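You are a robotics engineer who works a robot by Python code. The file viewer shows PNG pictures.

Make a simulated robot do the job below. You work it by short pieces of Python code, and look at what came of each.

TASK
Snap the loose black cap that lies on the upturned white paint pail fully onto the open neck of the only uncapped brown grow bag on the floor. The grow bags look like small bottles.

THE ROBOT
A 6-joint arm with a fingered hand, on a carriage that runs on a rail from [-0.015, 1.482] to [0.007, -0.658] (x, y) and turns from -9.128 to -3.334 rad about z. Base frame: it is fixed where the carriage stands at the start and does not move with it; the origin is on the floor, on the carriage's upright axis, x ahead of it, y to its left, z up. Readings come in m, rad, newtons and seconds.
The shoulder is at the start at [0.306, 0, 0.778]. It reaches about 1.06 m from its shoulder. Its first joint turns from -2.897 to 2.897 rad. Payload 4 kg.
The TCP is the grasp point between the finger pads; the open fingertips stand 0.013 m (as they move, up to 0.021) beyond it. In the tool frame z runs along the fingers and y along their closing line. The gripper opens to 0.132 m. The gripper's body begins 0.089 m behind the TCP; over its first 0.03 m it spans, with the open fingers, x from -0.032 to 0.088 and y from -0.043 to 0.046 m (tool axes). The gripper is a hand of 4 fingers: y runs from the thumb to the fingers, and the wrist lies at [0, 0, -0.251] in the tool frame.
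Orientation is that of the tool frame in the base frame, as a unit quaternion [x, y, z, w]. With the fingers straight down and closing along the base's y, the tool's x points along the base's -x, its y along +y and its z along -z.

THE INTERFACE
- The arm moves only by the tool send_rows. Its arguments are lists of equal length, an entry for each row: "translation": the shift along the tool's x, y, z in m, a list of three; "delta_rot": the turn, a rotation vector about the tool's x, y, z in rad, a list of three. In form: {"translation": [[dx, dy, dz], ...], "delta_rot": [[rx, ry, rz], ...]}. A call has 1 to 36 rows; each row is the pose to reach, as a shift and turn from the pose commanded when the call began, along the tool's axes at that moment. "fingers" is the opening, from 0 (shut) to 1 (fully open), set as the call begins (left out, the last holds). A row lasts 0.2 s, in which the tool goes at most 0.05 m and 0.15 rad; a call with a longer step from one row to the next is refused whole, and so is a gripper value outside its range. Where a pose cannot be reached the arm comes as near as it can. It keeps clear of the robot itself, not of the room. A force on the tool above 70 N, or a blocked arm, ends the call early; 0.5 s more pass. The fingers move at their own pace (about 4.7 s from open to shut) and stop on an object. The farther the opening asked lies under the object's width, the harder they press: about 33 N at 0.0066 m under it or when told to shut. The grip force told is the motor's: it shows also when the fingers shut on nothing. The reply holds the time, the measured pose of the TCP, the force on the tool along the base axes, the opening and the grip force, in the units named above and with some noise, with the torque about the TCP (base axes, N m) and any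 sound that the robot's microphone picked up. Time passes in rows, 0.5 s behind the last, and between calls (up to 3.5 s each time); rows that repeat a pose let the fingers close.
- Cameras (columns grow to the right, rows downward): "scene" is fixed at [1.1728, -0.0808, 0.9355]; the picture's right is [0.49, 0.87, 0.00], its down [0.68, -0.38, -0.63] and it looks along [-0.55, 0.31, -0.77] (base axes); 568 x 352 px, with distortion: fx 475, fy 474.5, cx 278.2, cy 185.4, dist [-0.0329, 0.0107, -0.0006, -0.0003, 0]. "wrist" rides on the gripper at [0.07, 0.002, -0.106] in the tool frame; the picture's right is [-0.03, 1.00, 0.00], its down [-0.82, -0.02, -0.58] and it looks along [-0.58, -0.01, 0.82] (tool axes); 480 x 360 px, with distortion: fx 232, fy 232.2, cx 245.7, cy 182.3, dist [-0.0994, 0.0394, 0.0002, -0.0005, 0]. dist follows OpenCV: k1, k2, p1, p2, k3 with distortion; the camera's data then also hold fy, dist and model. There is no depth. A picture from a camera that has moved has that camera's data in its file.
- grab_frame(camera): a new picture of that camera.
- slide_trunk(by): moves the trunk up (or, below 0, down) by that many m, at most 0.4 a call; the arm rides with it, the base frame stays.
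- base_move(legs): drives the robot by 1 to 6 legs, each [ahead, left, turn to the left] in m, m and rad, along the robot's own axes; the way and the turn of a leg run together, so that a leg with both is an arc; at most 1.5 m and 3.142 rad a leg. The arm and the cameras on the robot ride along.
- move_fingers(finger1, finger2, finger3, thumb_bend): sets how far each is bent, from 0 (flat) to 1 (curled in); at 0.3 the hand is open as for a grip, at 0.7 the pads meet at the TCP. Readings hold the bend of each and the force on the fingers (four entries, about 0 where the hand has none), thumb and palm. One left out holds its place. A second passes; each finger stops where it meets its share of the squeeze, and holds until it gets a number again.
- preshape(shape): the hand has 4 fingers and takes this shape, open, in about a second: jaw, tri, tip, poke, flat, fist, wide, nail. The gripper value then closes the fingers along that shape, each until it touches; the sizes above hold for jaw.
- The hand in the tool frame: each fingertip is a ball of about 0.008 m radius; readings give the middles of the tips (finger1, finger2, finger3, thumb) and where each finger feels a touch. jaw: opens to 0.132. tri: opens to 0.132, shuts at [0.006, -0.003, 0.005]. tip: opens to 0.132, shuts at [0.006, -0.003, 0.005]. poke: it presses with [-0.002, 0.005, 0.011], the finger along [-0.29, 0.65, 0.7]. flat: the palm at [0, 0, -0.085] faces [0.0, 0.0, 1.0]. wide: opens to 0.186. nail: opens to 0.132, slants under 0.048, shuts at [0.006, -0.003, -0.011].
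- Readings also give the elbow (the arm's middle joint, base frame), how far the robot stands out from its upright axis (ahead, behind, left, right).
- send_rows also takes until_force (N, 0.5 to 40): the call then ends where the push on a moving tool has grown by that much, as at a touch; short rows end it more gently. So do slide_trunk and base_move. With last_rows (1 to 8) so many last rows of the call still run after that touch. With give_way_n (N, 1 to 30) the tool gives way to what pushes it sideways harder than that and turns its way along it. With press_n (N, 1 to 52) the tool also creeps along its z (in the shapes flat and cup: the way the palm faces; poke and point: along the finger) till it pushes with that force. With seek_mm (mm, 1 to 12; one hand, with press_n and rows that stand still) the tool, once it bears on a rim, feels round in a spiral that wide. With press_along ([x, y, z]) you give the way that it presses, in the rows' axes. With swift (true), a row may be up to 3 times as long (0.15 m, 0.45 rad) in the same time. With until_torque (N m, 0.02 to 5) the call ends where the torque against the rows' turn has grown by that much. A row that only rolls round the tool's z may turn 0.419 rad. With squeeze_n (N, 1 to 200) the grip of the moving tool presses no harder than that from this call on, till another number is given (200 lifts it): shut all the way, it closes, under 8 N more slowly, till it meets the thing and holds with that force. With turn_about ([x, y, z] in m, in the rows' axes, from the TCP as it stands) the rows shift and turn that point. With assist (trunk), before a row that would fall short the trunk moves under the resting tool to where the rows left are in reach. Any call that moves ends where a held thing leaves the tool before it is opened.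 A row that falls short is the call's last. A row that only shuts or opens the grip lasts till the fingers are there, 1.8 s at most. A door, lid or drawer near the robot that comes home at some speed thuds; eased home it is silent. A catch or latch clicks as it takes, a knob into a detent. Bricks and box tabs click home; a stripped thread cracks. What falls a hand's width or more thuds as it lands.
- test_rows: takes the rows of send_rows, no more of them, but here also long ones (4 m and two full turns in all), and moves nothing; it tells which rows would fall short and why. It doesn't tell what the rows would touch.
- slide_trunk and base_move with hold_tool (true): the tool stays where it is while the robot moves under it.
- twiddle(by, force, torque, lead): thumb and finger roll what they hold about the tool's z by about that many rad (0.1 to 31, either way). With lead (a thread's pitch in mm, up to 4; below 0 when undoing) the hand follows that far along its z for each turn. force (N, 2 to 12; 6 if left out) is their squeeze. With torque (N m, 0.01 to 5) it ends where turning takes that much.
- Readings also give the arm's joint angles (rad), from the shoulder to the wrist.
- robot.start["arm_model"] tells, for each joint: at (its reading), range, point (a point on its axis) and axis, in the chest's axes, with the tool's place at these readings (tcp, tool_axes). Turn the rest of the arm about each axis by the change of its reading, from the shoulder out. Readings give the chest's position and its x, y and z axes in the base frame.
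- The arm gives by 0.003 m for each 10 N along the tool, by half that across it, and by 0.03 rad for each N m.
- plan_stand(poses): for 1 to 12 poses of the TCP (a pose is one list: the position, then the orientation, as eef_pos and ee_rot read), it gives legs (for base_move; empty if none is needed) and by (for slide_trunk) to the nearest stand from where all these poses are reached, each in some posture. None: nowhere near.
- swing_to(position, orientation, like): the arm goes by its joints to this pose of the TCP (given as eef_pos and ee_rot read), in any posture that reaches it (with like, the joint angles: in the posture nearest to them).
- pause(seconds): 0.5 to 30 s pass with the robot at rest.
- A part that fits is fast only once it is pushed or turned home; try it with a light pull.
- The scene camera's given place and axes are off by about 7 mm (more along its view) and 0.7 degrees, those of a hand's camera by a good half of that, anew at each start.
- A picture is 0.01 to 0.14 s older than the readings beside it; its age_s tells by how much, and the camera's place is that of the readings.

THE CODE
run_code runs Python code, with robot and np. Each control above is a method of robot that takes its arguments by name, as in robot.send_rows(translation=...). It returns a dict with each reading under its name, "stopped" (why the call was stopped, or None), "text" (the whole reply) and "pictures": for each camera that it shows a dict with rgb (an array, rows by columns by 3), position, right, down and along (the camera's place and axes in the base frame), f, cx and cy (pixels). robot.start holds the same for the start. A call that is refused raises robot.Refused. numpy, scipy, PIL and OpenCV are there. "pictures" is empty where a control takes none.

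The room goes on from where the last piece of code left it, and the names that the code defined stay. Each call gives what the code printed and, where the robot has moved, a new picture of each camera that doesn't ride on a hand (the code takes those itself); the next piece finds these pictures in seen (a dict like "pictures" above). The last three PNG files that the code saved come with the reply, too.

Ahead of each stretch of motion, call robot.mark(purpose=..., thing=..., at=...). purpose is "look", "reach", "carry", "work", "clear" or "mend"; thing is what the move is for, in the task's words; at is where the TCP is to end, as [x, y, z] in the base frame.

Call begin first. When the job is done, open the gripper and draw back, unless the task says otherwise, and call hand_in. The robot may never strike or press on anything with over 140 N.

Request:
begin()

```text
The code runs in /workdir/runs/start0.
time: 0.0
eef_pos: [0.8729, -0.1477, 0.3975]
ee_rot: [0.0, 1.0, 0.0, 0.0]
contact_force: [0.1, 0.4, 0.5]
torque: [-0.02, -0.01, -0.01]
opening: 0.1318
finger_force: 0.0
shape: jaw
bend: [0.3, 0.3, 0.3, 0.3]
finger forces: [0.0, 0.0, 0.0, 0.0, 0.1, 0.0]
fingertips: [[0.0186, 0.0734, 0.0056], [-0.018, 0.074, 0.0051], [-0.0186, -0.0745, 0.0047], [0.019, -0.074, 0.0064]]
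joint angles: [0.255, 1.019, 0.0, 1.656, 0.0, 0.464, -1.826]
elbow: [0.6738, -0.0973, 0.9631]
trunk travel left (down, up): [-0.094, 0.534]
robot x, y, heading: [0.0011, 0.0008, 0.002]
stands out: [0.931, 0.3, 1.714, 0.889]
chest position: [0.3064, 0.0005, 0.7786]
chest axes: [[1.0, 0.0, 0.0], [0.0, 1.0, 0.0], [0.0, 0.0, 1.0]]
at 0 s; pictures: scene
```

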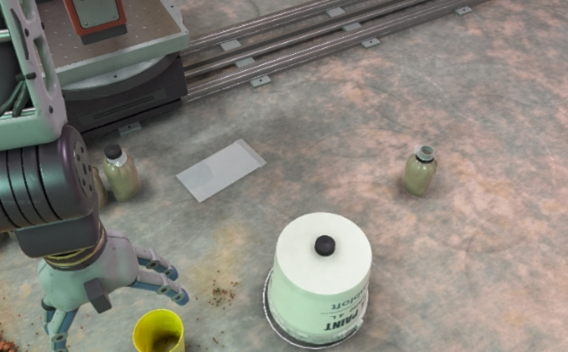

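```python
import numpy as np, cv2
from PIL import Image
print(robot.start.keys())
for k,v in robot.start.items():
    if k not in('pictures','text'): print(k,v)
s=robot.grab_frame(camera='scene'); w=robot.grab_frame(camera='wrist')
print(s['text']); print(w['text'])
S=s['pictures']['scene']; W=w['pictures']['wrist']
print({k:v for k,v in S.items() if k!='rgb'}); print({k:v for k,v in W.items() if k!='rgb'})
Image.fromarray(S['rgb']).resize((568*3,352*3),Image.LANCZOS).save('s.png')
Image.fromarray(W['rgb']).resize((480*2,360*2),Image.LANCZOS).save('w.png')
```

```text
dict_keys(['stopped', 'text', 'time', 'eef_pos', 'ee_rot', 'contact_force', 'torque', 'opening', 'finger_force', 'shape', 'bend', 'finger forces', 'fingertips', 'joint angles', 'elbow', 'trunk travel left (down, up)', 'robot x, y, heading', 'stands out', 'chest position', 'chest axes', 'pictures', 'arm_model'])
stopped None
time 0.0
eef_pos [0.8729, -0.1477, 0.3975]
ee_rot [0.0, 1.0, 0.0, 0.0]
contact_force [0.1, 0.4, 0.5]
torque [-0.02, -0.01, -0.01]
opening 0.1318
finger_force 0.0
shape jaw
bend [0.3, 0.3, 0.3, 0.3]
finger forces [0.0, 0.0, 0.0, 0.0, 0.1, 0.0]
fingertips [[0.0186, 0.0734, 0.0056], [-0.018, 0.074, 0.0051], [-0.0186, -0.0745, 0.0047], [0.019, -0.074, 0.0064]]
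joint angles [0.255, 1.019, 0.0, 1.656, 0.0, 0.464, -1.826]
elbow [0.6738, -0.0973, 0.9631]
trunk travel left (down, up) [-0.094, 0.534]
robot x, y, heading [0.0011, 0.0008, 0.002]
stands out [0.931, 0.3, 1.714, 0.889]
chest position [0.3064, 0.0005, 0.7786]
chest axes [[1.0, 0.0, 0.0], [0.0, 1.0, 0.0], [0.0, 0.0, 1.0]]
arm_model {'at': [0.25447, 1.02014, 0.0, 1.65667, -0.00017, 0.46478, -1.82527], 'range': [[-2.86234, 2.86234], [-1.46608, 2.05949], [0.0, 0.0], [0.03491, 2.56563], [-2.86234, 2.86234], [-2.00713, 2.00713], [-3.00197, 3.00197]], 'point': [[0.0, 0.0, -0.1625], [0.0, 0.0, 0.0], [0.1049, -0.0273, 0.0666], [0.37, -0.0962, 0.1877], [0.4568, -0.1188, 0.0981], [0.5677, -0.1477, -0.1304], [0.5677, -0.1477, -0.2004]], 'axis': [[0.0, 0.0, -1.0], [0.2518, 0.9678, 0.0], [0.0, 0.0, 0.0], [0.2518, 0.9678, 0.0], [0.4339, -0.1129, -0.8939], [0.2517, 0.9678, 0.0], [0.0001, -0.0001, -1.0]], 'slides': [False, False, False, False, False, False, False], 'tcp': [0.5678, -0.1477, -0.3817], 'tool_axes': [[-1.0, 0.0, -0.0001], [0.0, 1.0, -0.0001], [0.0001, -0.0001, -1.0]]}
taken
taken
{'position': array([ 1.1728, -0.0808,  0.9355]), 'right': array([0.4863, 0.8738, 0.    ]), 'down': array([ 0.6763, -0.3764, -0.6332]), 'along': array([-0.5533,  0.3079, -0.774 ]), 'f': 475.0, 'cx': 278.2, 'cy': 185.4, 'fy': 474.5, 'dist': array([-0.0329,  0.0107, -0.0006, -0.0003,  0.    ]), 'model': 'radial', 'age_s': 0.092}
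{'position': array([ 0.8024, -0.1475,  0.5044]), 'right': array([ 2.600e-02,  9.997e-01, -7.000e-04]), 'down': array([ 0.8156, -0.0208,  0.5782]), 'along': array([ 0.5781, -0.0156, -0.8159]), 'f': 232.0, 'cx': 245.7, 'cy': 182.3, 'fy': 232.2, 'dist': array([-0.0994,  0.0394,  0.0002, -0.0005,  0.    ]), 'model': 'radial', 'age_s': 0.044}
at 0 s; pictures: s.png, w.png
```

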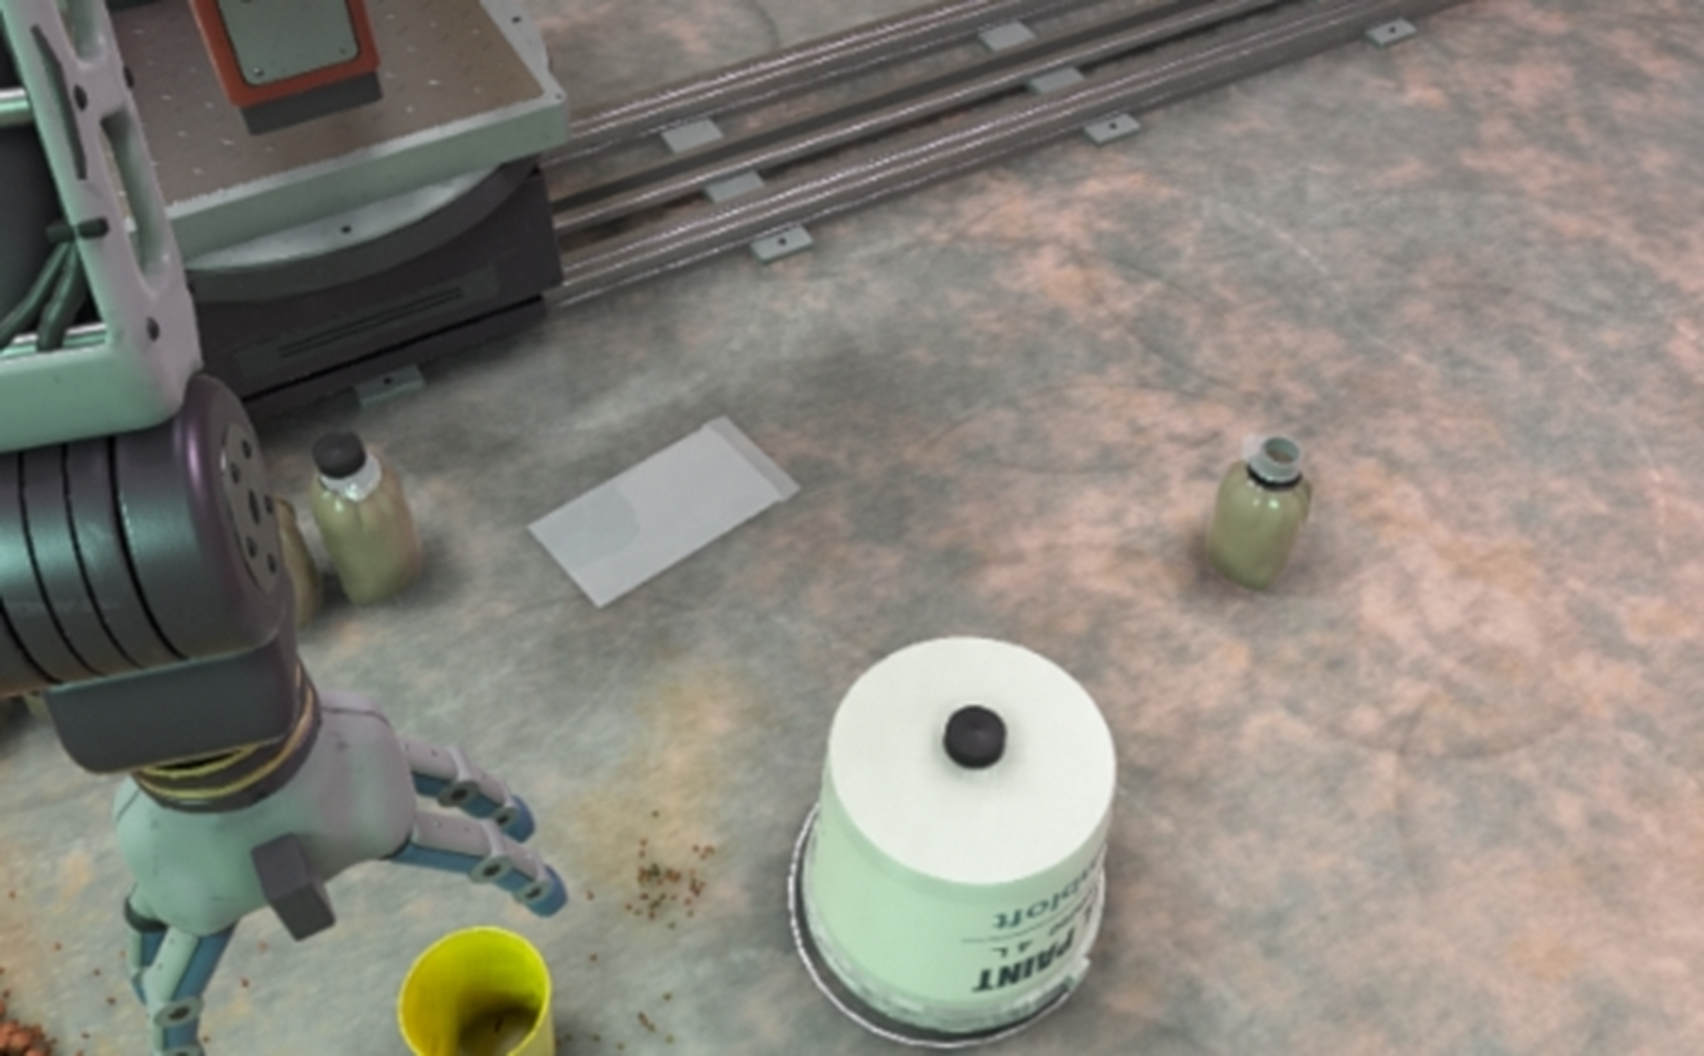

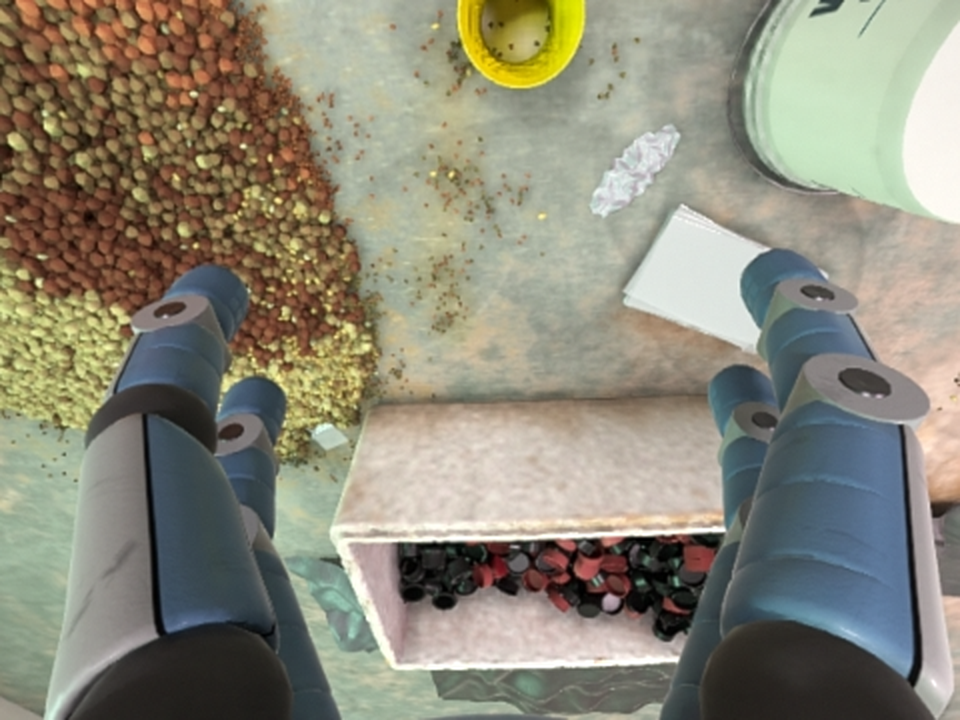

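```python
from scipy.spatial.transform import Rotation as Rot
def K(P): return np.array([[P['f'],0,P['cx']],[0,P.get('fy',P['f']),P['cy']],[0,0,1.]])
def ray(P,u,v):
    x=cv2.undistortPointsIter(np.array([[[u,v]]],float),K(P),np.array(P['dist'],float),None,None,(3,50,1e-10))[0,0]
    d=x[0]*np.array(P['right'])+x[1]*np.array(P['down'])+np.array(P['along'])
    return np.array(P['position']),d/np.linalg.norm(d)
def atz(P,u,v,z):
    o,d=ray(P,u,v); return o+d*(z-o[2])/d[2]
def proj(P,X):
    X=np.atleast_2d(X)-np.array(P['position'])
    c=np.stack([X@np.array(P['right']),X@np.array(P['down']),X@np.array(P['along'])],1)
    p,_=cv2.projectPoints(c,np.zeros(3),np.zeros(3),K(P),np.array(P['dist'],float))
    return p[:,0]
def avg(cam,n=8):
    fr=[robot.grab_frame(camera=cam)['pictures'][cam] for _ in range(n)]
    P=dict(fr[-1]); P['rgb']=np.mean([f['rgb'].astype(float) for f in fr],0).round().astype(np.uint8)
    for k in('position','right','down','along'): P[k]=np.mean([f[k] for f in fr],0)
    return P
def crop(P,u,v,r,sc,name=None):
    im=P['rgb']; u0=max(0,int(u-r)); v0=max(0,int(v-r))
    c=im[v0:int(v+r),u0:int(u+r)]
    c=cv2.resize(c,None,fx=sc,fy=sc,interpolation=cv2.INTER_CUBIC)
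    if name: Image.fromarray(c).save(name)
    return c,u0,v0
S0=avg('scene'); W0=avg('wrist')
crop(S0,421,168,35,12,'a.png'); crop(S0,322,275,76,6,'b.png'); crop(S0,325,245,20,20,'c.png')
for z in (0.15,0.18,0.2,0.22): print(z,atz(S0,325,244,z),atz(S0,275.5,251,z),atz(S0,371.5,256,z))
print(atz(S0,416,184,0), [atz(S0,426,150,z) for z in(.1,.12,.14,.16)])
```

```text
0.15 [0.78413127 0.23951362 0.15      ] [0.7511737  0.14789051 0.15      ] [0.85019178 0.30251498 0.15      ]
0.18 [0.79897539 0.22728013 0.18      ] [0.76727655 0.13915631 0.18      ] [0.86251291 0.28787532 0.18      ]
0.2 [0.80887148 0.21912447 0.2       ] [0.77801178 0.13333351 0.2       ] [0.87072699 0.27811555 0.2       ]
0.22 [0.81876756 0.21096881 0.22      ] [0.78874702 0.12751071 0.22      ] [0.87894108 0.26835578 0.22      ]
[0.6715033  0.60159067 0.        ] [array([0.65303768, 0.61931091, 0.1       ]), array([0.66547963, 0.60255182, 0.12      ]), array([0.67792158, 0.58579273, 0.14      ]), array([0.69036352, 0.56903364, 0.16      ])]
at 0 s; pictures: a.png, b.png, c.png
```

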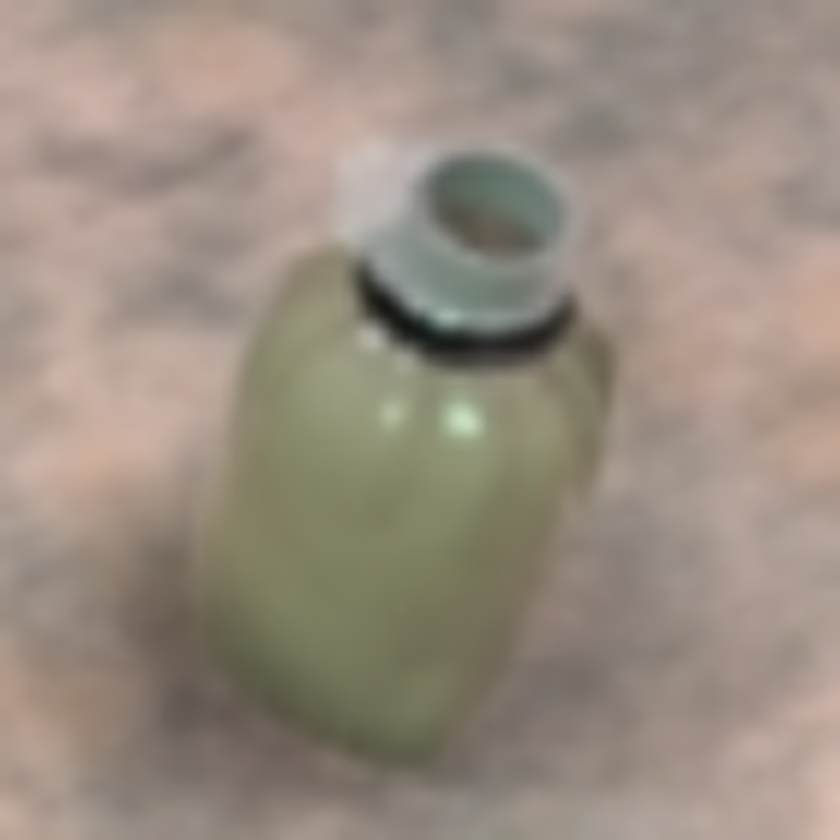

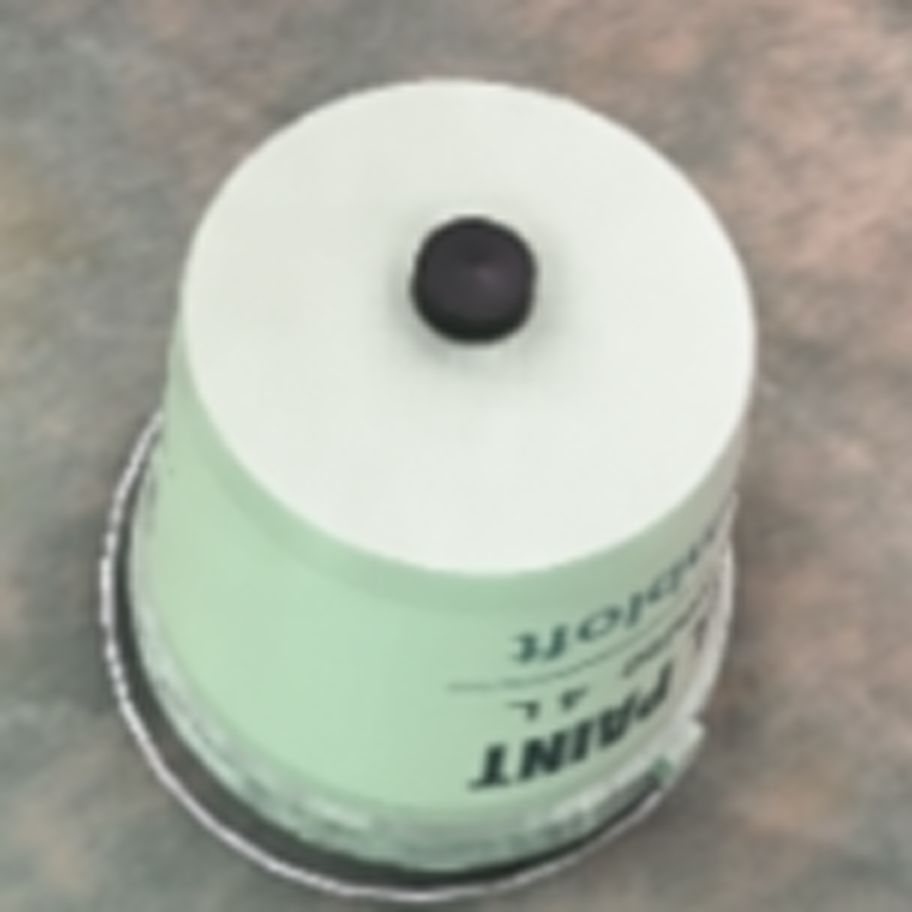

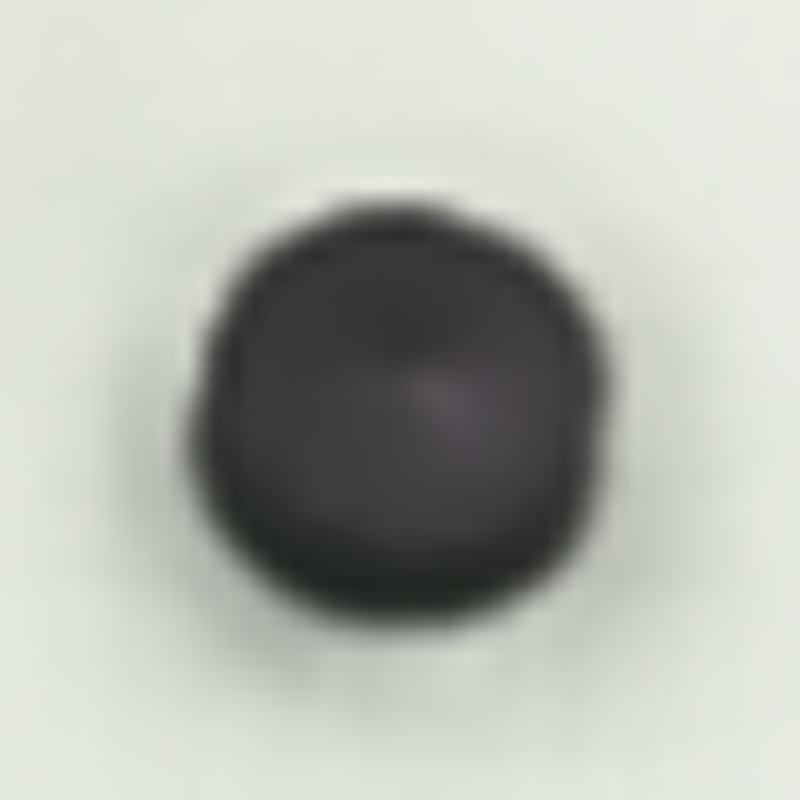

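```python
from scipy.optimize import least_squares
top=[(183,300),(215,190),(300,110),(455,78),(600,110),(700,195),(755,330),(725,455),(640,535),(490,574),(350,545),(240,460)]
top=[(246+(a+.5)/6-.5,199+(b+.5)/6-.5) for a,b in top]
crop(W0,420,60,60,8,'a.png')
def fitc(pts):
    pts=np.array(pts)[:,:2]
    r=least_squares(lambda p:np.linalg.norm(pts-p[:2],axis=1)-p[2],[*pts.mean(0),.05]); return r.x,np.std(r.fun)
wt=[(451.5,70),(457.5,44),(468,22),(457.5,97),(478,110.5)]
for z in(.16,.18,.19,.2,.21,.22,.24):
    c,e=fitc([atz(S0,u,v,z) for u,v in top])
    print(z,c.round(4),round(e,4),[round(np.linalg.norm(atz(W0,u,v,z)[:2]-c[:2])-c[2],4) for u,v in wt])
bot=[(132,560),(160,710),(300,840),(450,870),(600,835),(735,570)]
print(fitc([atz(S0,246+a/6,199+b/6,0) for a,b in bot]))
for q in ([0,1,0,0],):
    print(robot.plan_stand(poses=[[.81,.22,.2,*q],[.67,.6,.12,*q],[.67,.6,.3,*q]])['text'])
```

```text
0.16 [0.7992 0.2255 0.0912] 0.0009 [np.float64(0.0099), np.float64(0.0031), np.float64(-0.0009), np.float64(0.0196), np.float64(0.0274)]
0.18 [0.8088 0.2176 0.0888] 0.0009 [np.float64(0.0132), np.float64(0.0112), np.float64(0.01), np.float64(0.0153), np.float64(0.0157)]
0.19 [0.8136 0.2136 0.0876] 0.0008 [np.float64(0.0158), np.float64(0.0159), np.float64(0.0158), np.float64(0.0142), np.float64(0.0107)]
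0.2 [0.8185 0.2097 0.0865] 0.0008 [np.float64(0.0189), np.float64(0.0209), np.float64(0.0218), np.float64(0.0139), np.float64(0.0066)]
0.21 [0.8233 0.2057 0.0853] 0.0008 [np.float64(0.0226), np.float64(0.0261), np.float64(0.0279), np.float64(0.0145), np.float64(0.0033)]
0.22 [0.8281 0.2018 0.0841] 0.0008 [np.float64(0.0267), np.float64(0.0317), np.float64(0.0342), np.float64(0.0159), np.float64(0.0012)]
0.24 [0.8377 0.1939 0.0817] 0.0008 [np.float64(0.0364), np.float64(0.0435), np.float64(0.0471), np.float64(0.0213), np.float64(0.0005)]
(array([0.81122342, 0.2182113 , 0.10838759]), np.float64(0.00070301944363929))
legs: [[-0.0029, 0.2887, 0.0]]
by: 0.0
at 0 s; pictures: scene, a.png
```

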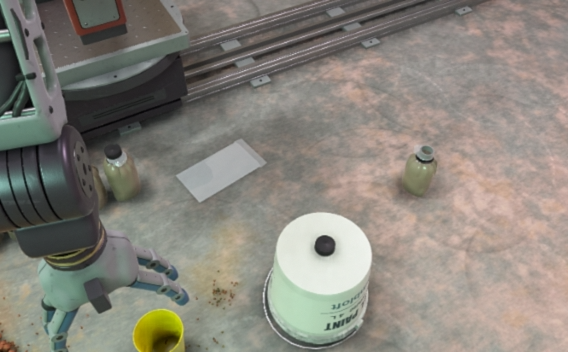

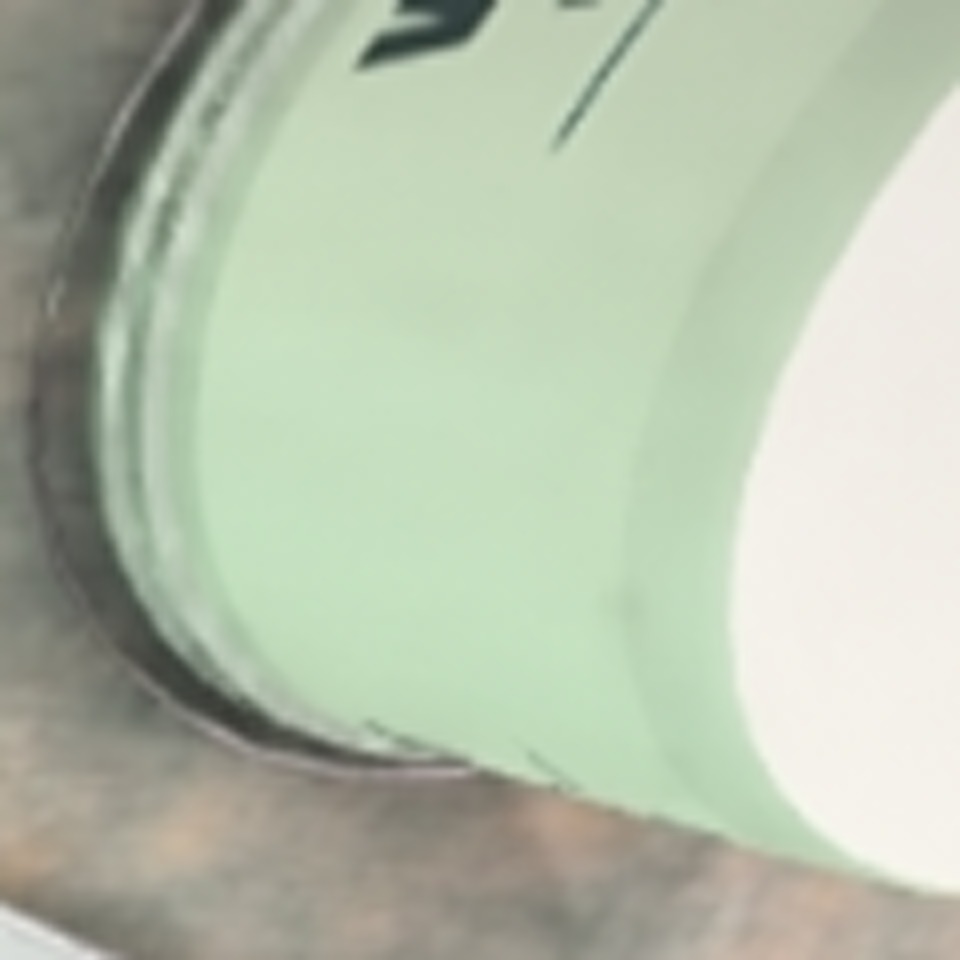

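```python
robot.mark(purpose='reach',thing='loose black cap',at=[0.87,0.202,0.3975])
r=robot.base_move(legs=[[-0.0035,0.35,0.0]])
print(r['text'])
W1=avg('wrist'); print({k:v for k,v in W1.items() if k!='rgb'})
Image.fromarray(W1['rgb']).resize((480*2,360*2),Image.LANCZOS).save('w.png')
```

```text
time: 2.4
eef_pos: [0.8692, 0.2022, 0.3966]
ee_rot: [0.0, 1.0, 0.0, 0.0]
contact_force: [1.0, 0.1, -1.0]
torque: [-0.01, 0.0, -0.02]
opening: 0.1318
finger_force: 0.1
shape: jaw
bend: [0.3, 0.3, 0.3, 0.3]
finger forces: [0.0, 0.0, 0.0, 0.0, 0.0, 0.0]
fingertips: [[0.0186, 0.0734, 0.0056], [-0.018, 0.074, 0.0051], [-0.0186, -0.0745, 0.0047], [0.019, -0.074, 0.0064]]
joint angles: [0.255, 1.019, 0.0, 1.656, -0.002, 0.464, -1.824]
elbow: [0.6727, 0.2533, 0.9653]
trunk travel left (down, up): [-0.094, 0.534]
robot x, y, heading: [-0.0037, 0.347, -0.003]
stands out: [0.931, 0.3, 1.363, 1.239]
chest position: [0.3015, 0.3497, 0.7775]
chest axes: [[1.0, 0.0, 0.0], [0.0, 1.0, 0.0], [0.0, 0.0, 1.0]]
{'position': array([0.7984, 0.2036, 0.5037]), 'right': array([ 0.0264,  0.9997, -0.0014]), 'down': array([ 0.8157, -0.0207,  0.5781]), 'along': array([ 0.5779, -0.0165, -0.816 ]), 'f': 232.0, 'cx': 245.7, 'cy': 182.3, 'fy': 232.2, 'dist': array([-0.0994,  0.0394,  0.0002, -0.0005,  0.    ]), 'model': 'radial', 'age_s': 0.038}
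at 2 s; pictures: scene, w.png
```

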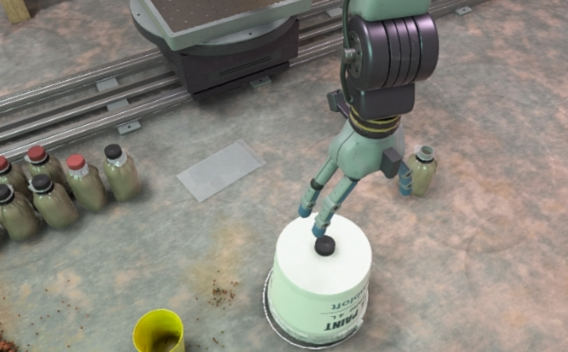

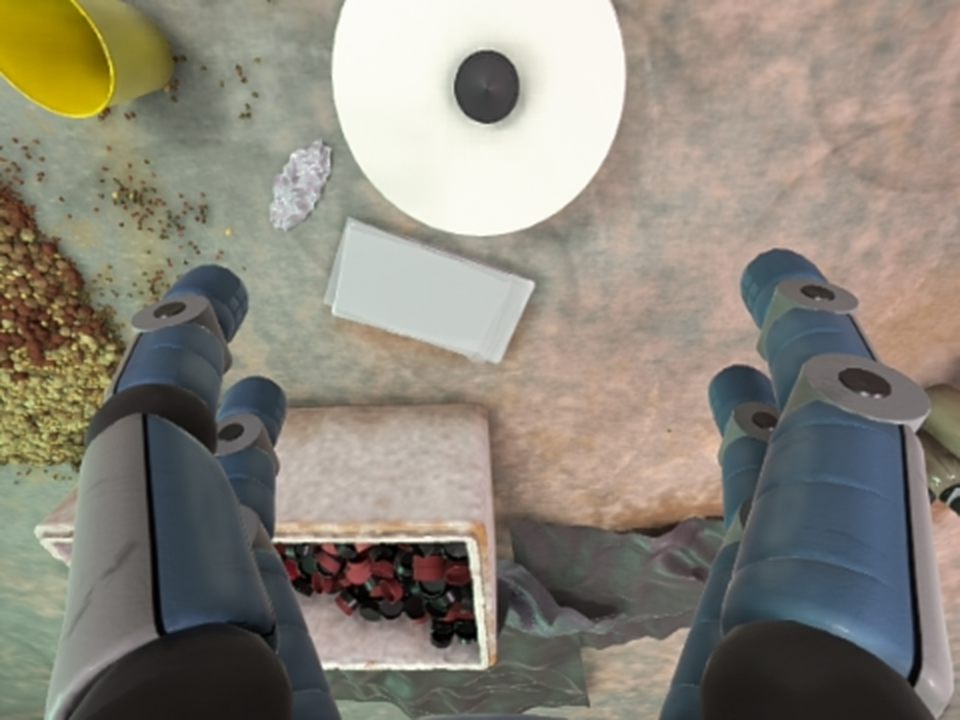

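```python
from scipy.ndimage import map_coordinates
def edges(P,c,r0,r1,angs,chan=None,sign=1):
    im=P['rgb'].astype(float); g=im.mean(2) if chan is None else im[...,chan]
    out=[]
    for a in angs:
        rr=np.arange(r0,r1,.1); u=c[0]+rr*np.cos(a); v=c[1]+rr*np.sin(a)
        if u.min()<0 or v.min()<0 or u.max()>g.shape[1]-1 or v.max()>g.shape[0]-1: continue
        p=map_coordinates(g,[v,u],order=3); d=np.gradient(p)*sign; i=d.argmax(); out.append((u[i],v[i]))
    return np.array(out)
A=np.linspace(0,2*np.pi,48,endpoint=False)
e_p1=edges(W1,(240,38),65,88,A,chan=2,sign=-1)
e_c1=edges(W1,(243,43),11,24,A)
e_ps=edges(S0,(324,253),35,52,A,chan=2,sign=-1)
e_cs=edges(S0,(324.5,245.3),6,14,A)
wt=[(360+(a+.5)/8-.5,(b+.5)/8-.5) for a,b in[(955,88),(880,190),(800,335),(745,490),(731,610),(750,730),(810,830),(900,882)]]
for z in(.17,.175,.18,.185,.19,.195,.2):
    c,e=fitc([atz(W1,u,v,z) for u,v in e_p1]); c2,e2=fitc([atz(S0,u,v,z) for u,v in e_ps])
    print(z,c.round(4),round(e,4),c2.round(4),round(e2,4),np.round([np.linalg.norm(atz(W0,u,v,z)[:2]-c[:2])-c[2] for u,v in wt],4))
for z in(.19,.2,.21,.22):
    print(z,fitc([atz(W1,u,v,z) for u,v in e_c1]),fitc([atz(S0,u,v,z) for u,v in e_cs[26:47]]))
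def Tool(r): return np.array(r['eef_pos']),Rot.from_quat(r['ee_rot']).as_matrix()
p,R=Tool(r)
tips=p+np.array(r['fingertips'])@R.T
im=cv2.resize(W1['rgb'],None,fx=3,fy=3,interpolation=cv2.INTER_CUBIC)
for u,v in list(proj(W1,tips))+list(e_p1)+list(e_c1): cv2.circle(im,(int(u*3+1),int(v*3+1)),2,(255,0,0),-1)
Image.fromarray(im).save('w.png')
S1=avg('scene')
im,u0,v0=crop(S1,360,200,80,6)
for u,v in proj(S1,tips): cv2.circle(im,(int((u-u0+.5)*6),int((v-v0+.5)*6)),3,(255,0,0),-1)
Image.fromarray(im).save('s.png')
crop(S1,80,180,70,7,'a.png');
```

```text
0.17 [0.8239 0.1938 0.0932] 0.0002 [0.8048 0.2209 0.0898] 0.002 [-0.0253 -0.0264 -0.0276 -0.0267 -0.0243 -0.0194 -0.0115 -0.0043]
0.175 [0.8235 0.194  0.0918] 0.0002 [0.8072 0.219  0.0892] 0.002 [-0.0202 -0.021  -0.0219 -0.0213 -0.0196 -0.0159 -0.0098 -0.0041]
0.18 [0.8231 0.1941 0.0904] 0.0002 [0.8096 0.217  0.0886] 0.0019 [-0.0151 -0.0155 -0.0163 -0.0159 -0.0148 -0.0122 -0.0077 -0.0035]
0.185 [0.8227 0.1943 0.089 ] 0.0002 [0.812 0.215 0.088] 0.0019 [-0.0098 -0.01   -0.0106 -0.0104 -0.0099 -0.0083 -0.0053 -0.0026]
0.19 [0.8223 0.1944 0.0876] 0.0002 [0.8144 0.213  0.0874] 0.0019 [-0.0045 -0.0045 -0.0049 -0.0049 -0.0048 -0.0042 -0.0026 -0.0014]
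0.195 [0.822  0.1946 0.0862] 0.0002 [0.8168 0.2111 0.0868] 0.0019 [0.0008 0.001  0.0007 0.0006 0.0003 0.     0.0003 0.0001]
0.2 [0.8216 0.1947 0.0848] 0.0002 [0.8192 0.2091 0.0863] 0.0019 [0.0062 0.0065 0.0064 0.0061 0.0054 0.0044 0.0035 0.002 ]
0.19 (array([0.81815029, 0.19941209, 0.01957816]), np.float64(0.00016094373610007419)) (array([0.80222974, 0.22389589, 0.01843635]), np.float64(0.0002465872681394079))
0.2 (array([0.8175207 , 0.19954559, 0.01895406]), np.float64(0.00015581323765888653)) (array([0.8072005 , 0.21980876, 0.01818905]), np.float64(0.0002432795918397524))
0.21 (array([0.81689111, 0.19967909, 0.01832995]), np.float64(0.00015068273921769993)) (array([0.81217127, 0.21572162, 0.01794175]), np.float64(0.00023997191554008576))
0.22 (array([0.81626152, 0.19981259, 0.01770585]), np.float64(0.0001455522407765089)) (array([0.81714203, 0.21163449, 0.01769445]), np.float64(0.00023666423924043154))
at 2 s; pictures: w.png, s.png, a.png
```

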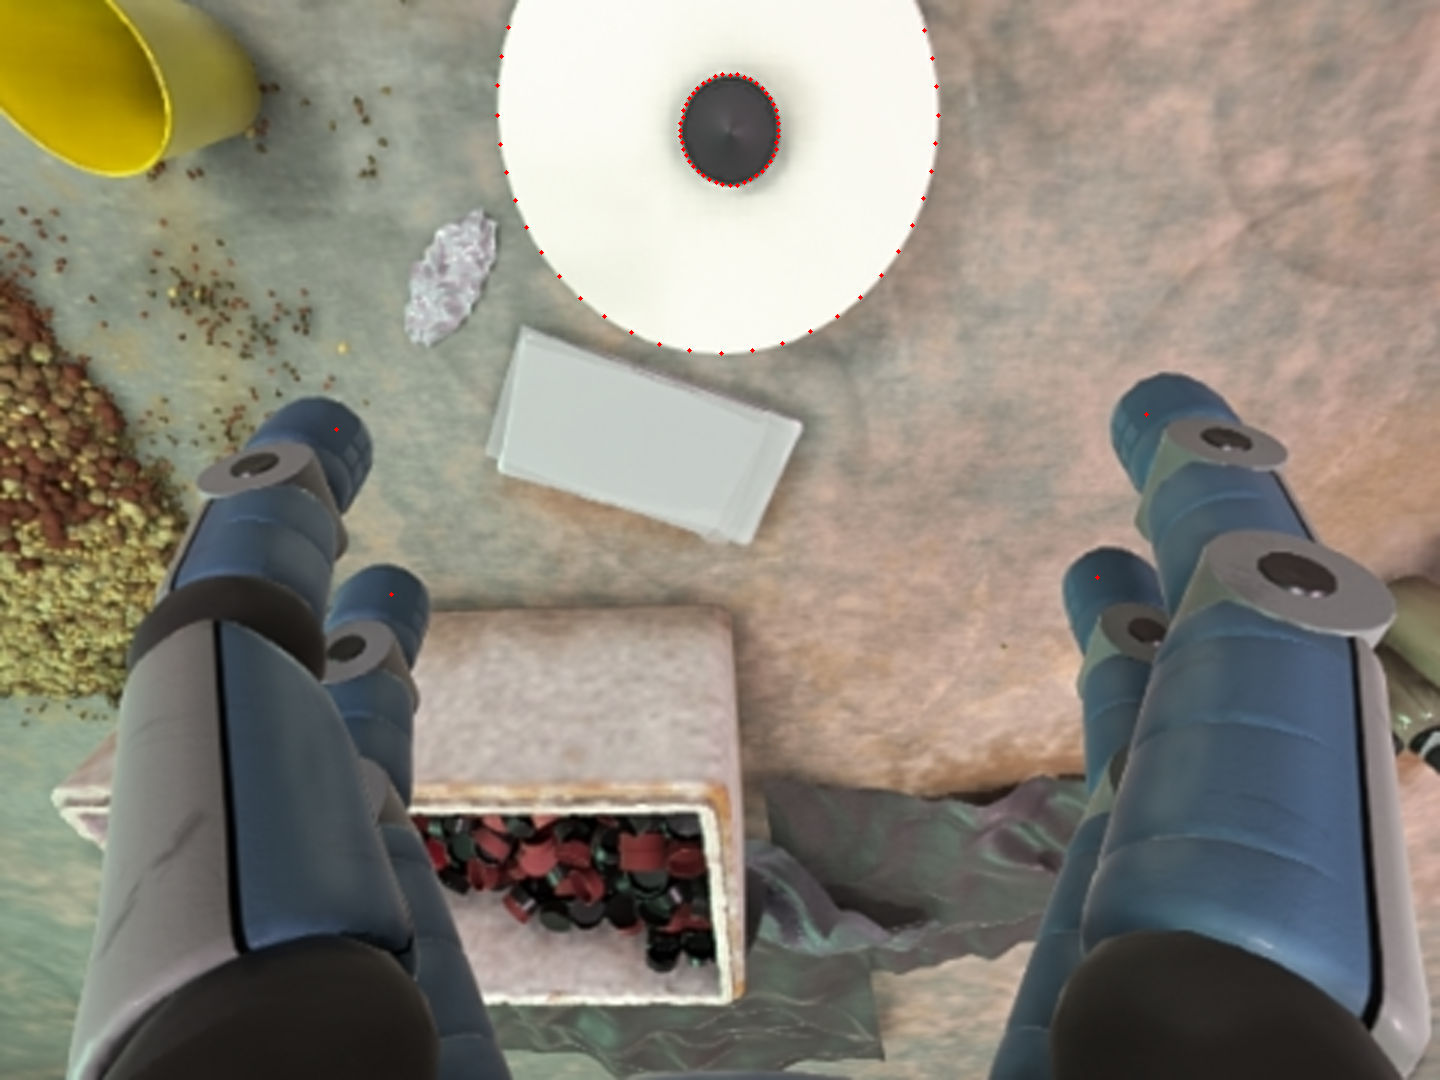

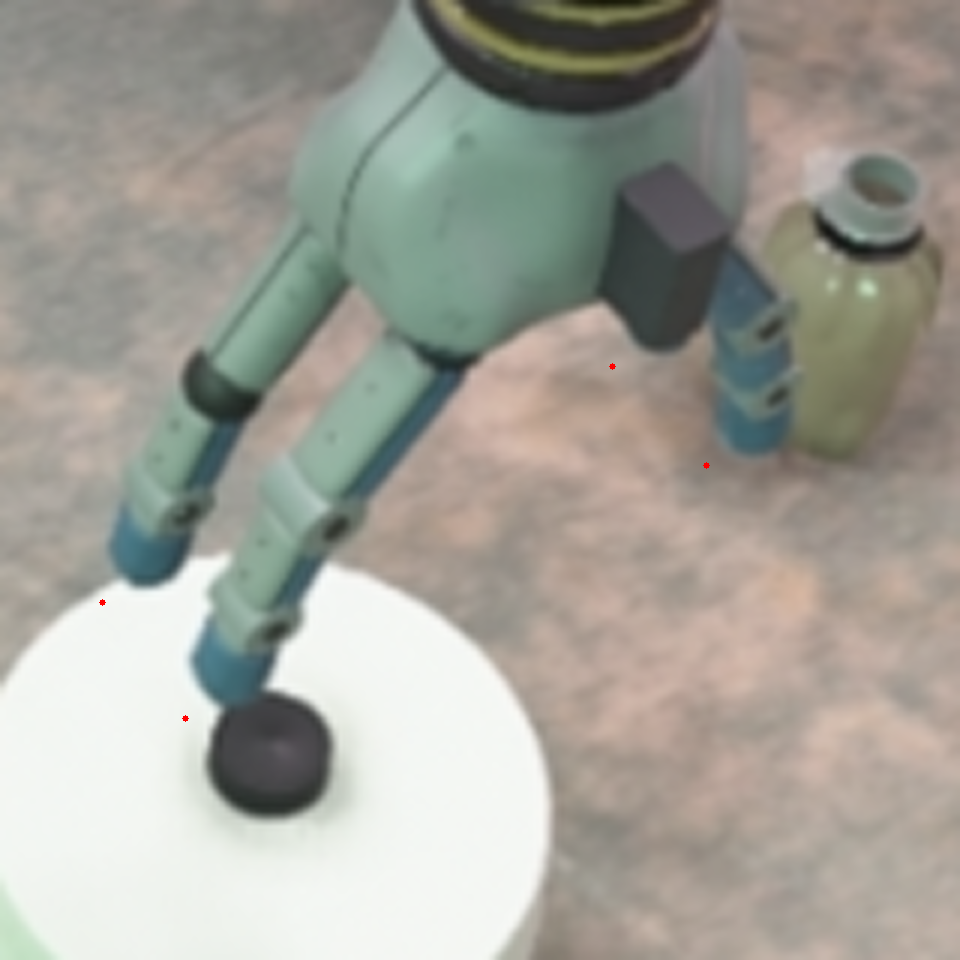

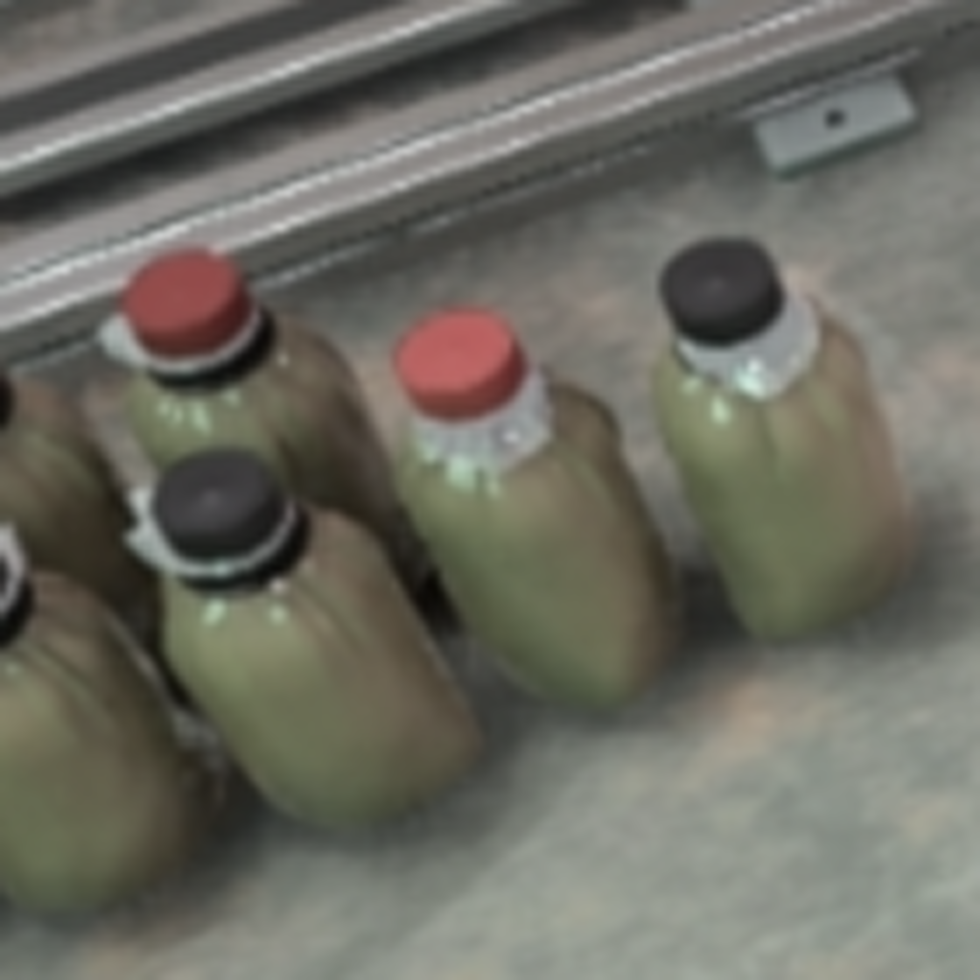

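```python
Rd=Rot.from_quat([0,1,0,0]).as_matrix()
def ease(n): 
    t=np.arange(1,n+1)/n; return 3*t**2-2*t**3
def shift(d,n,lin=False,**kw):
    d=Rd.T@np.array(d,float); s=np.arange(1,n+1)/n if lin else ease(n)
    return robot.send_rows(translation=[(d*k).tolist() for k in s],delta_rot=[[0,0,0]]*n,**kw)
robot.mark(purpose='reach',thing='loose black cap',at=[0.817,0.1997,0.215])
r=shift(np.array([0.817,0.1997,0.255])-np.array(r['eef_pos']),13,fingers=0.35)
print(r['text'])
W2=avg('wrist'); S2=avg('scene'); r2=r
p,R=Tool(r); tips=p+np.array(r['fingertips'])@R.T
im=cv2.resize(W2['rgb'],None,fx=3,fy=3,interpolation=cv2.INTER_CUBIC)
circ=lambda c,rad,z:np.stack([c[0]+rad*np.cos(A),c[1]+rad*np.sin(A),z+0*A],1)
for u,v in list(proj(W2,tips))+list(proj(W2,circ((.817,.1997),.0183,.209)))+list(proj(W2,circ((.822,.1946),.0864,.194))): cv2.circle(im,(int(u*3+1),int(v*3+1)),2,(255,0,0),-1)
Image.fromarray(im).save('w.png')
```

```text
time: 5.4
eef_pos: [0.8172, 0.199, 0.2553]
ee_rot: [0.0, 1.0, 0.0, 0.0]
contact_force: [-0.1, -0.7, -0.3]
torque: [0.01, 0.0, 0.02]
opening: 0.0461
finger_force: 0.1
shape: jaw
bend: [0.56, 0.56, 0.56, 0.56]
finger forces: [0.1, 0.1, 0.0, 0.1, 0.0, 0.1]
fingertips: [[0.0185, 0.0313, 0.0047], [-0.0182, 0.0305, 0.0051], [-0.018, -0.0297, 0.0048], [0.0181, -0.0317, 0.0052]]
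joint angles: [0.283, 1.271, 0.0, 1.655, 0.0, 0.216, -1.854]
elbow: [0.7006, 0.2327, 0.8652]
joints allow a turn about the tool's z of: [4.887, -1.047]
trunk travel left (down, up): [-0.094, 0.534]
robot x, y, heading: [-0.0043, 0.3509, 0.001]
stands out: [0.876, 0.3, 1.363, 1.24]
chest position: [0.301, 0.3511, 0.7786]
chest axes: [[1.0, 0.0001, 0.0], [-0.0001, 1.0, 0.0], [0.0, 0.0, 1.0]]
at 5 s; pictures: scene, w.png
```

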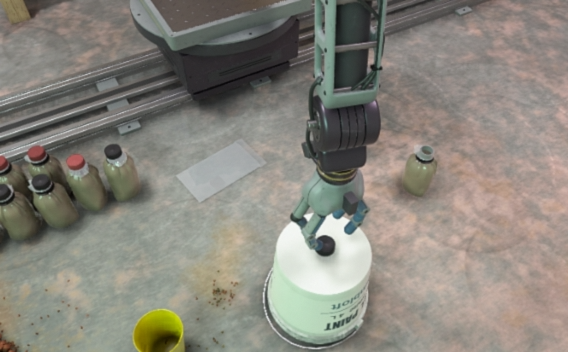

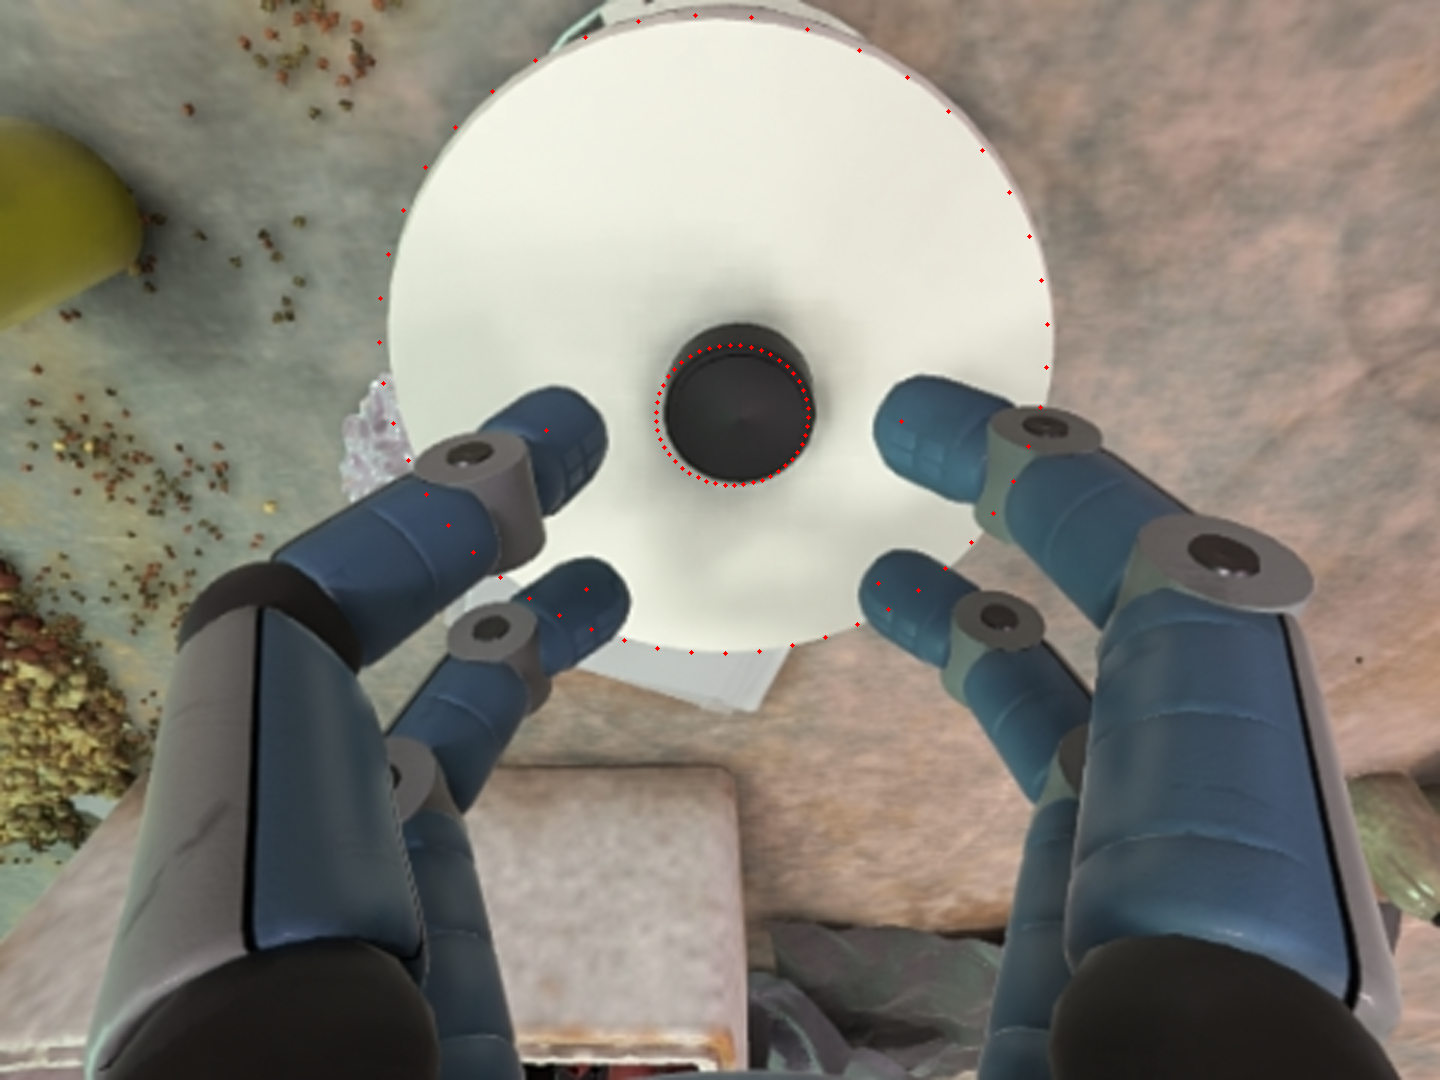

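```python
print({k:v for k,v in W2.items() if k!='rgb'})
e_p2=edges(W2,(240,111),98,120,A,chan=1,sign=-1)
e_c2=edges(W2,(246.3,134),18,32,A)
# fingertip outlines
tipc=[(922,425),(900,589),(590,597),(560,435)]
tipe=[]
for i,(a,b) in enumerate(tipc):
    an=np.radians(np.linspace(130,275,15)) if i<2 else np.radians(np.linspace(-95,40,15))
    tipe.append(edges(W2,((a-1)/3,(b-1)/3),9,23,an,chan=0))
im=cv2.resize(W2['rgb'],None,fx=3,fy=3,interpolation=cv2.INTER_CUBIC)
for u,v in np.vstack([e_p2,e_c2]+tipe): cv2.circle(im,(int(u*3+1),int(v*3+1)),2,(255,0,0),-1)
Image.fromarray(im).save('w.png')
def toolcam(P,r):
    p,R=Tool(r); Q=dict(P); Q['position']=R.T@(P['position']-p)
    for k in('right','down','along'): Q[k]=R.T@P[k]
    return Q
T2=toolcam(W2,r2); print(T2['position'],T2['right'],T2['down'],T2['along'])
for e in tipe:
    D=np.array([ray(T2,u,v)[1] for u,v in e]); 
    x=np.linalg.lstsq(D,np.ones(len(D)),rcond=None)[0]; ang=np.arccos(1/np.linalg.norm(x)); d=x/np.linalg.norm(x)
    t=(0.005-T2['position'][2])/d[2]; print((T2['position']+t*d).round(4),t*np.sin(ang))
for z in(.19,.192,.194,.196):
    pts=np.array([atz(W2,u,v,z) for u,v in e_p2]); k=np.abs(np.linalg.norm(pts[:,:2]-[.822,.196],axis=1)-.0864)<.004
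    print(z,fitc(pts[k]),fitc([atz(W1,u,v,z) for u,v in e_p1])[0],fitc([atz(W2,u,v,z) for u,v in e_c2[29:44]]))
for z in(.204,.206,.208,.21,.212):
    print(z,fitc([atz(W2,u,v,z) for u,v in e_c2[0:25]]),fitc([atz(W1,u,v,z) for u,v in e_c1])[0])
```

```text
{'position': array([0.746 , 0.2028, 0.3625]), 'right': array([2.490e-02, 9.997e-01, 2.000e-04]), 'down': array([ 0.8156, -0.0204,  0.5782]), 'along': array([ 0.578 , -0.0143, -0.8159]), 'f': 232.0, 'cx': 245.7, 'cy': 182.3, 'fy': 232.2, 'dist': array([-0.0994,  0.0394,  0.0002, -0.0005,  0.    ]), 'model': 'radial', 'age_s': 0.05}
[ 0.0712  0.0038 -0.1072] [-2.490e-02  9.997e-01 -2.000e-04] [-0.8156 -0.0204 -0.5782] [-0.578  -0.0143  0.8159]
[0.0169 0.0361 0.005 ] 0.009512010162215366
[-0.0212  0.0365  0.005 ] 0.009680994721425596
[-0.0215 -0.031   0.005 ] 0.009611569303287102
[ 0.0163 -0.0307  0.005 ] 0.009507698955932556
0.19 (array([0.82242601, 0.19625078, 0.08768027]), np.float64(0.0012023609668940082)) [0.82233345 0.19442396 0.0875748 ] (array([0.81925935, 0.20129287, 0.01981933]), np.float64(9.135858549163833e-05))
0.192 (array([0.82144909, 0.19605192, 0.08687553]), np.float64(0.0013820751651497589)) [0.82218086 0.19448246 0.08701646] (array([0.81840997, 0.20131035, 0.01958954]), np.float64(9.029935551493219e-05))
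0.194 (array([0.82110423, 0.19572166, 0.08644774]), np.float64(0.0010351027270098956)) [0.82202827 0.19454096 0.08645813] (array([0.81756059, 0.20132782, 0.01935975]), np.float64(8.924012553820777e-05))
0.196 (array([0.82067989, 0.19530033, 0.08583955]), np.float64(0.0015249152024234033)) [0.82187568 0.19459947 0.08589979] (array([0.8167112 , 0.2013453 , 0.01912996]), np.float64(8.818089556148821e-05))
0.204 (array([0.81864459, 0.20125211, 0.01873378]), np.float64(7.666526223552408e-05)) [0.81726886 0.19959899 0.01870441]
0.206 (array([0.81772794, 0.20127164, 0.01849739]), np.float64(7.569787722309537e-05)) [0.81714294 0.19962569 0.01857959]
0.208 (array([0.81681129, 0.20129117, 0.018261  ]), np.float64(7.473049221066656e-05)) [0.81701703 0.19965239 0.01845477]
0.21 (array([0.81589464, 0.2013107 , 0.01802461]), np.float64(7.376310719822364e-05)) [0.81689111 0.19967909 0.01832995]
0.212 (array([0.81497799, 0.20133023, 0.01778823]), np.float64(7.279572218579063e-05)) [0.81676519 0.19970579 0.01820513]
at 5 s; pictures: w.png
```

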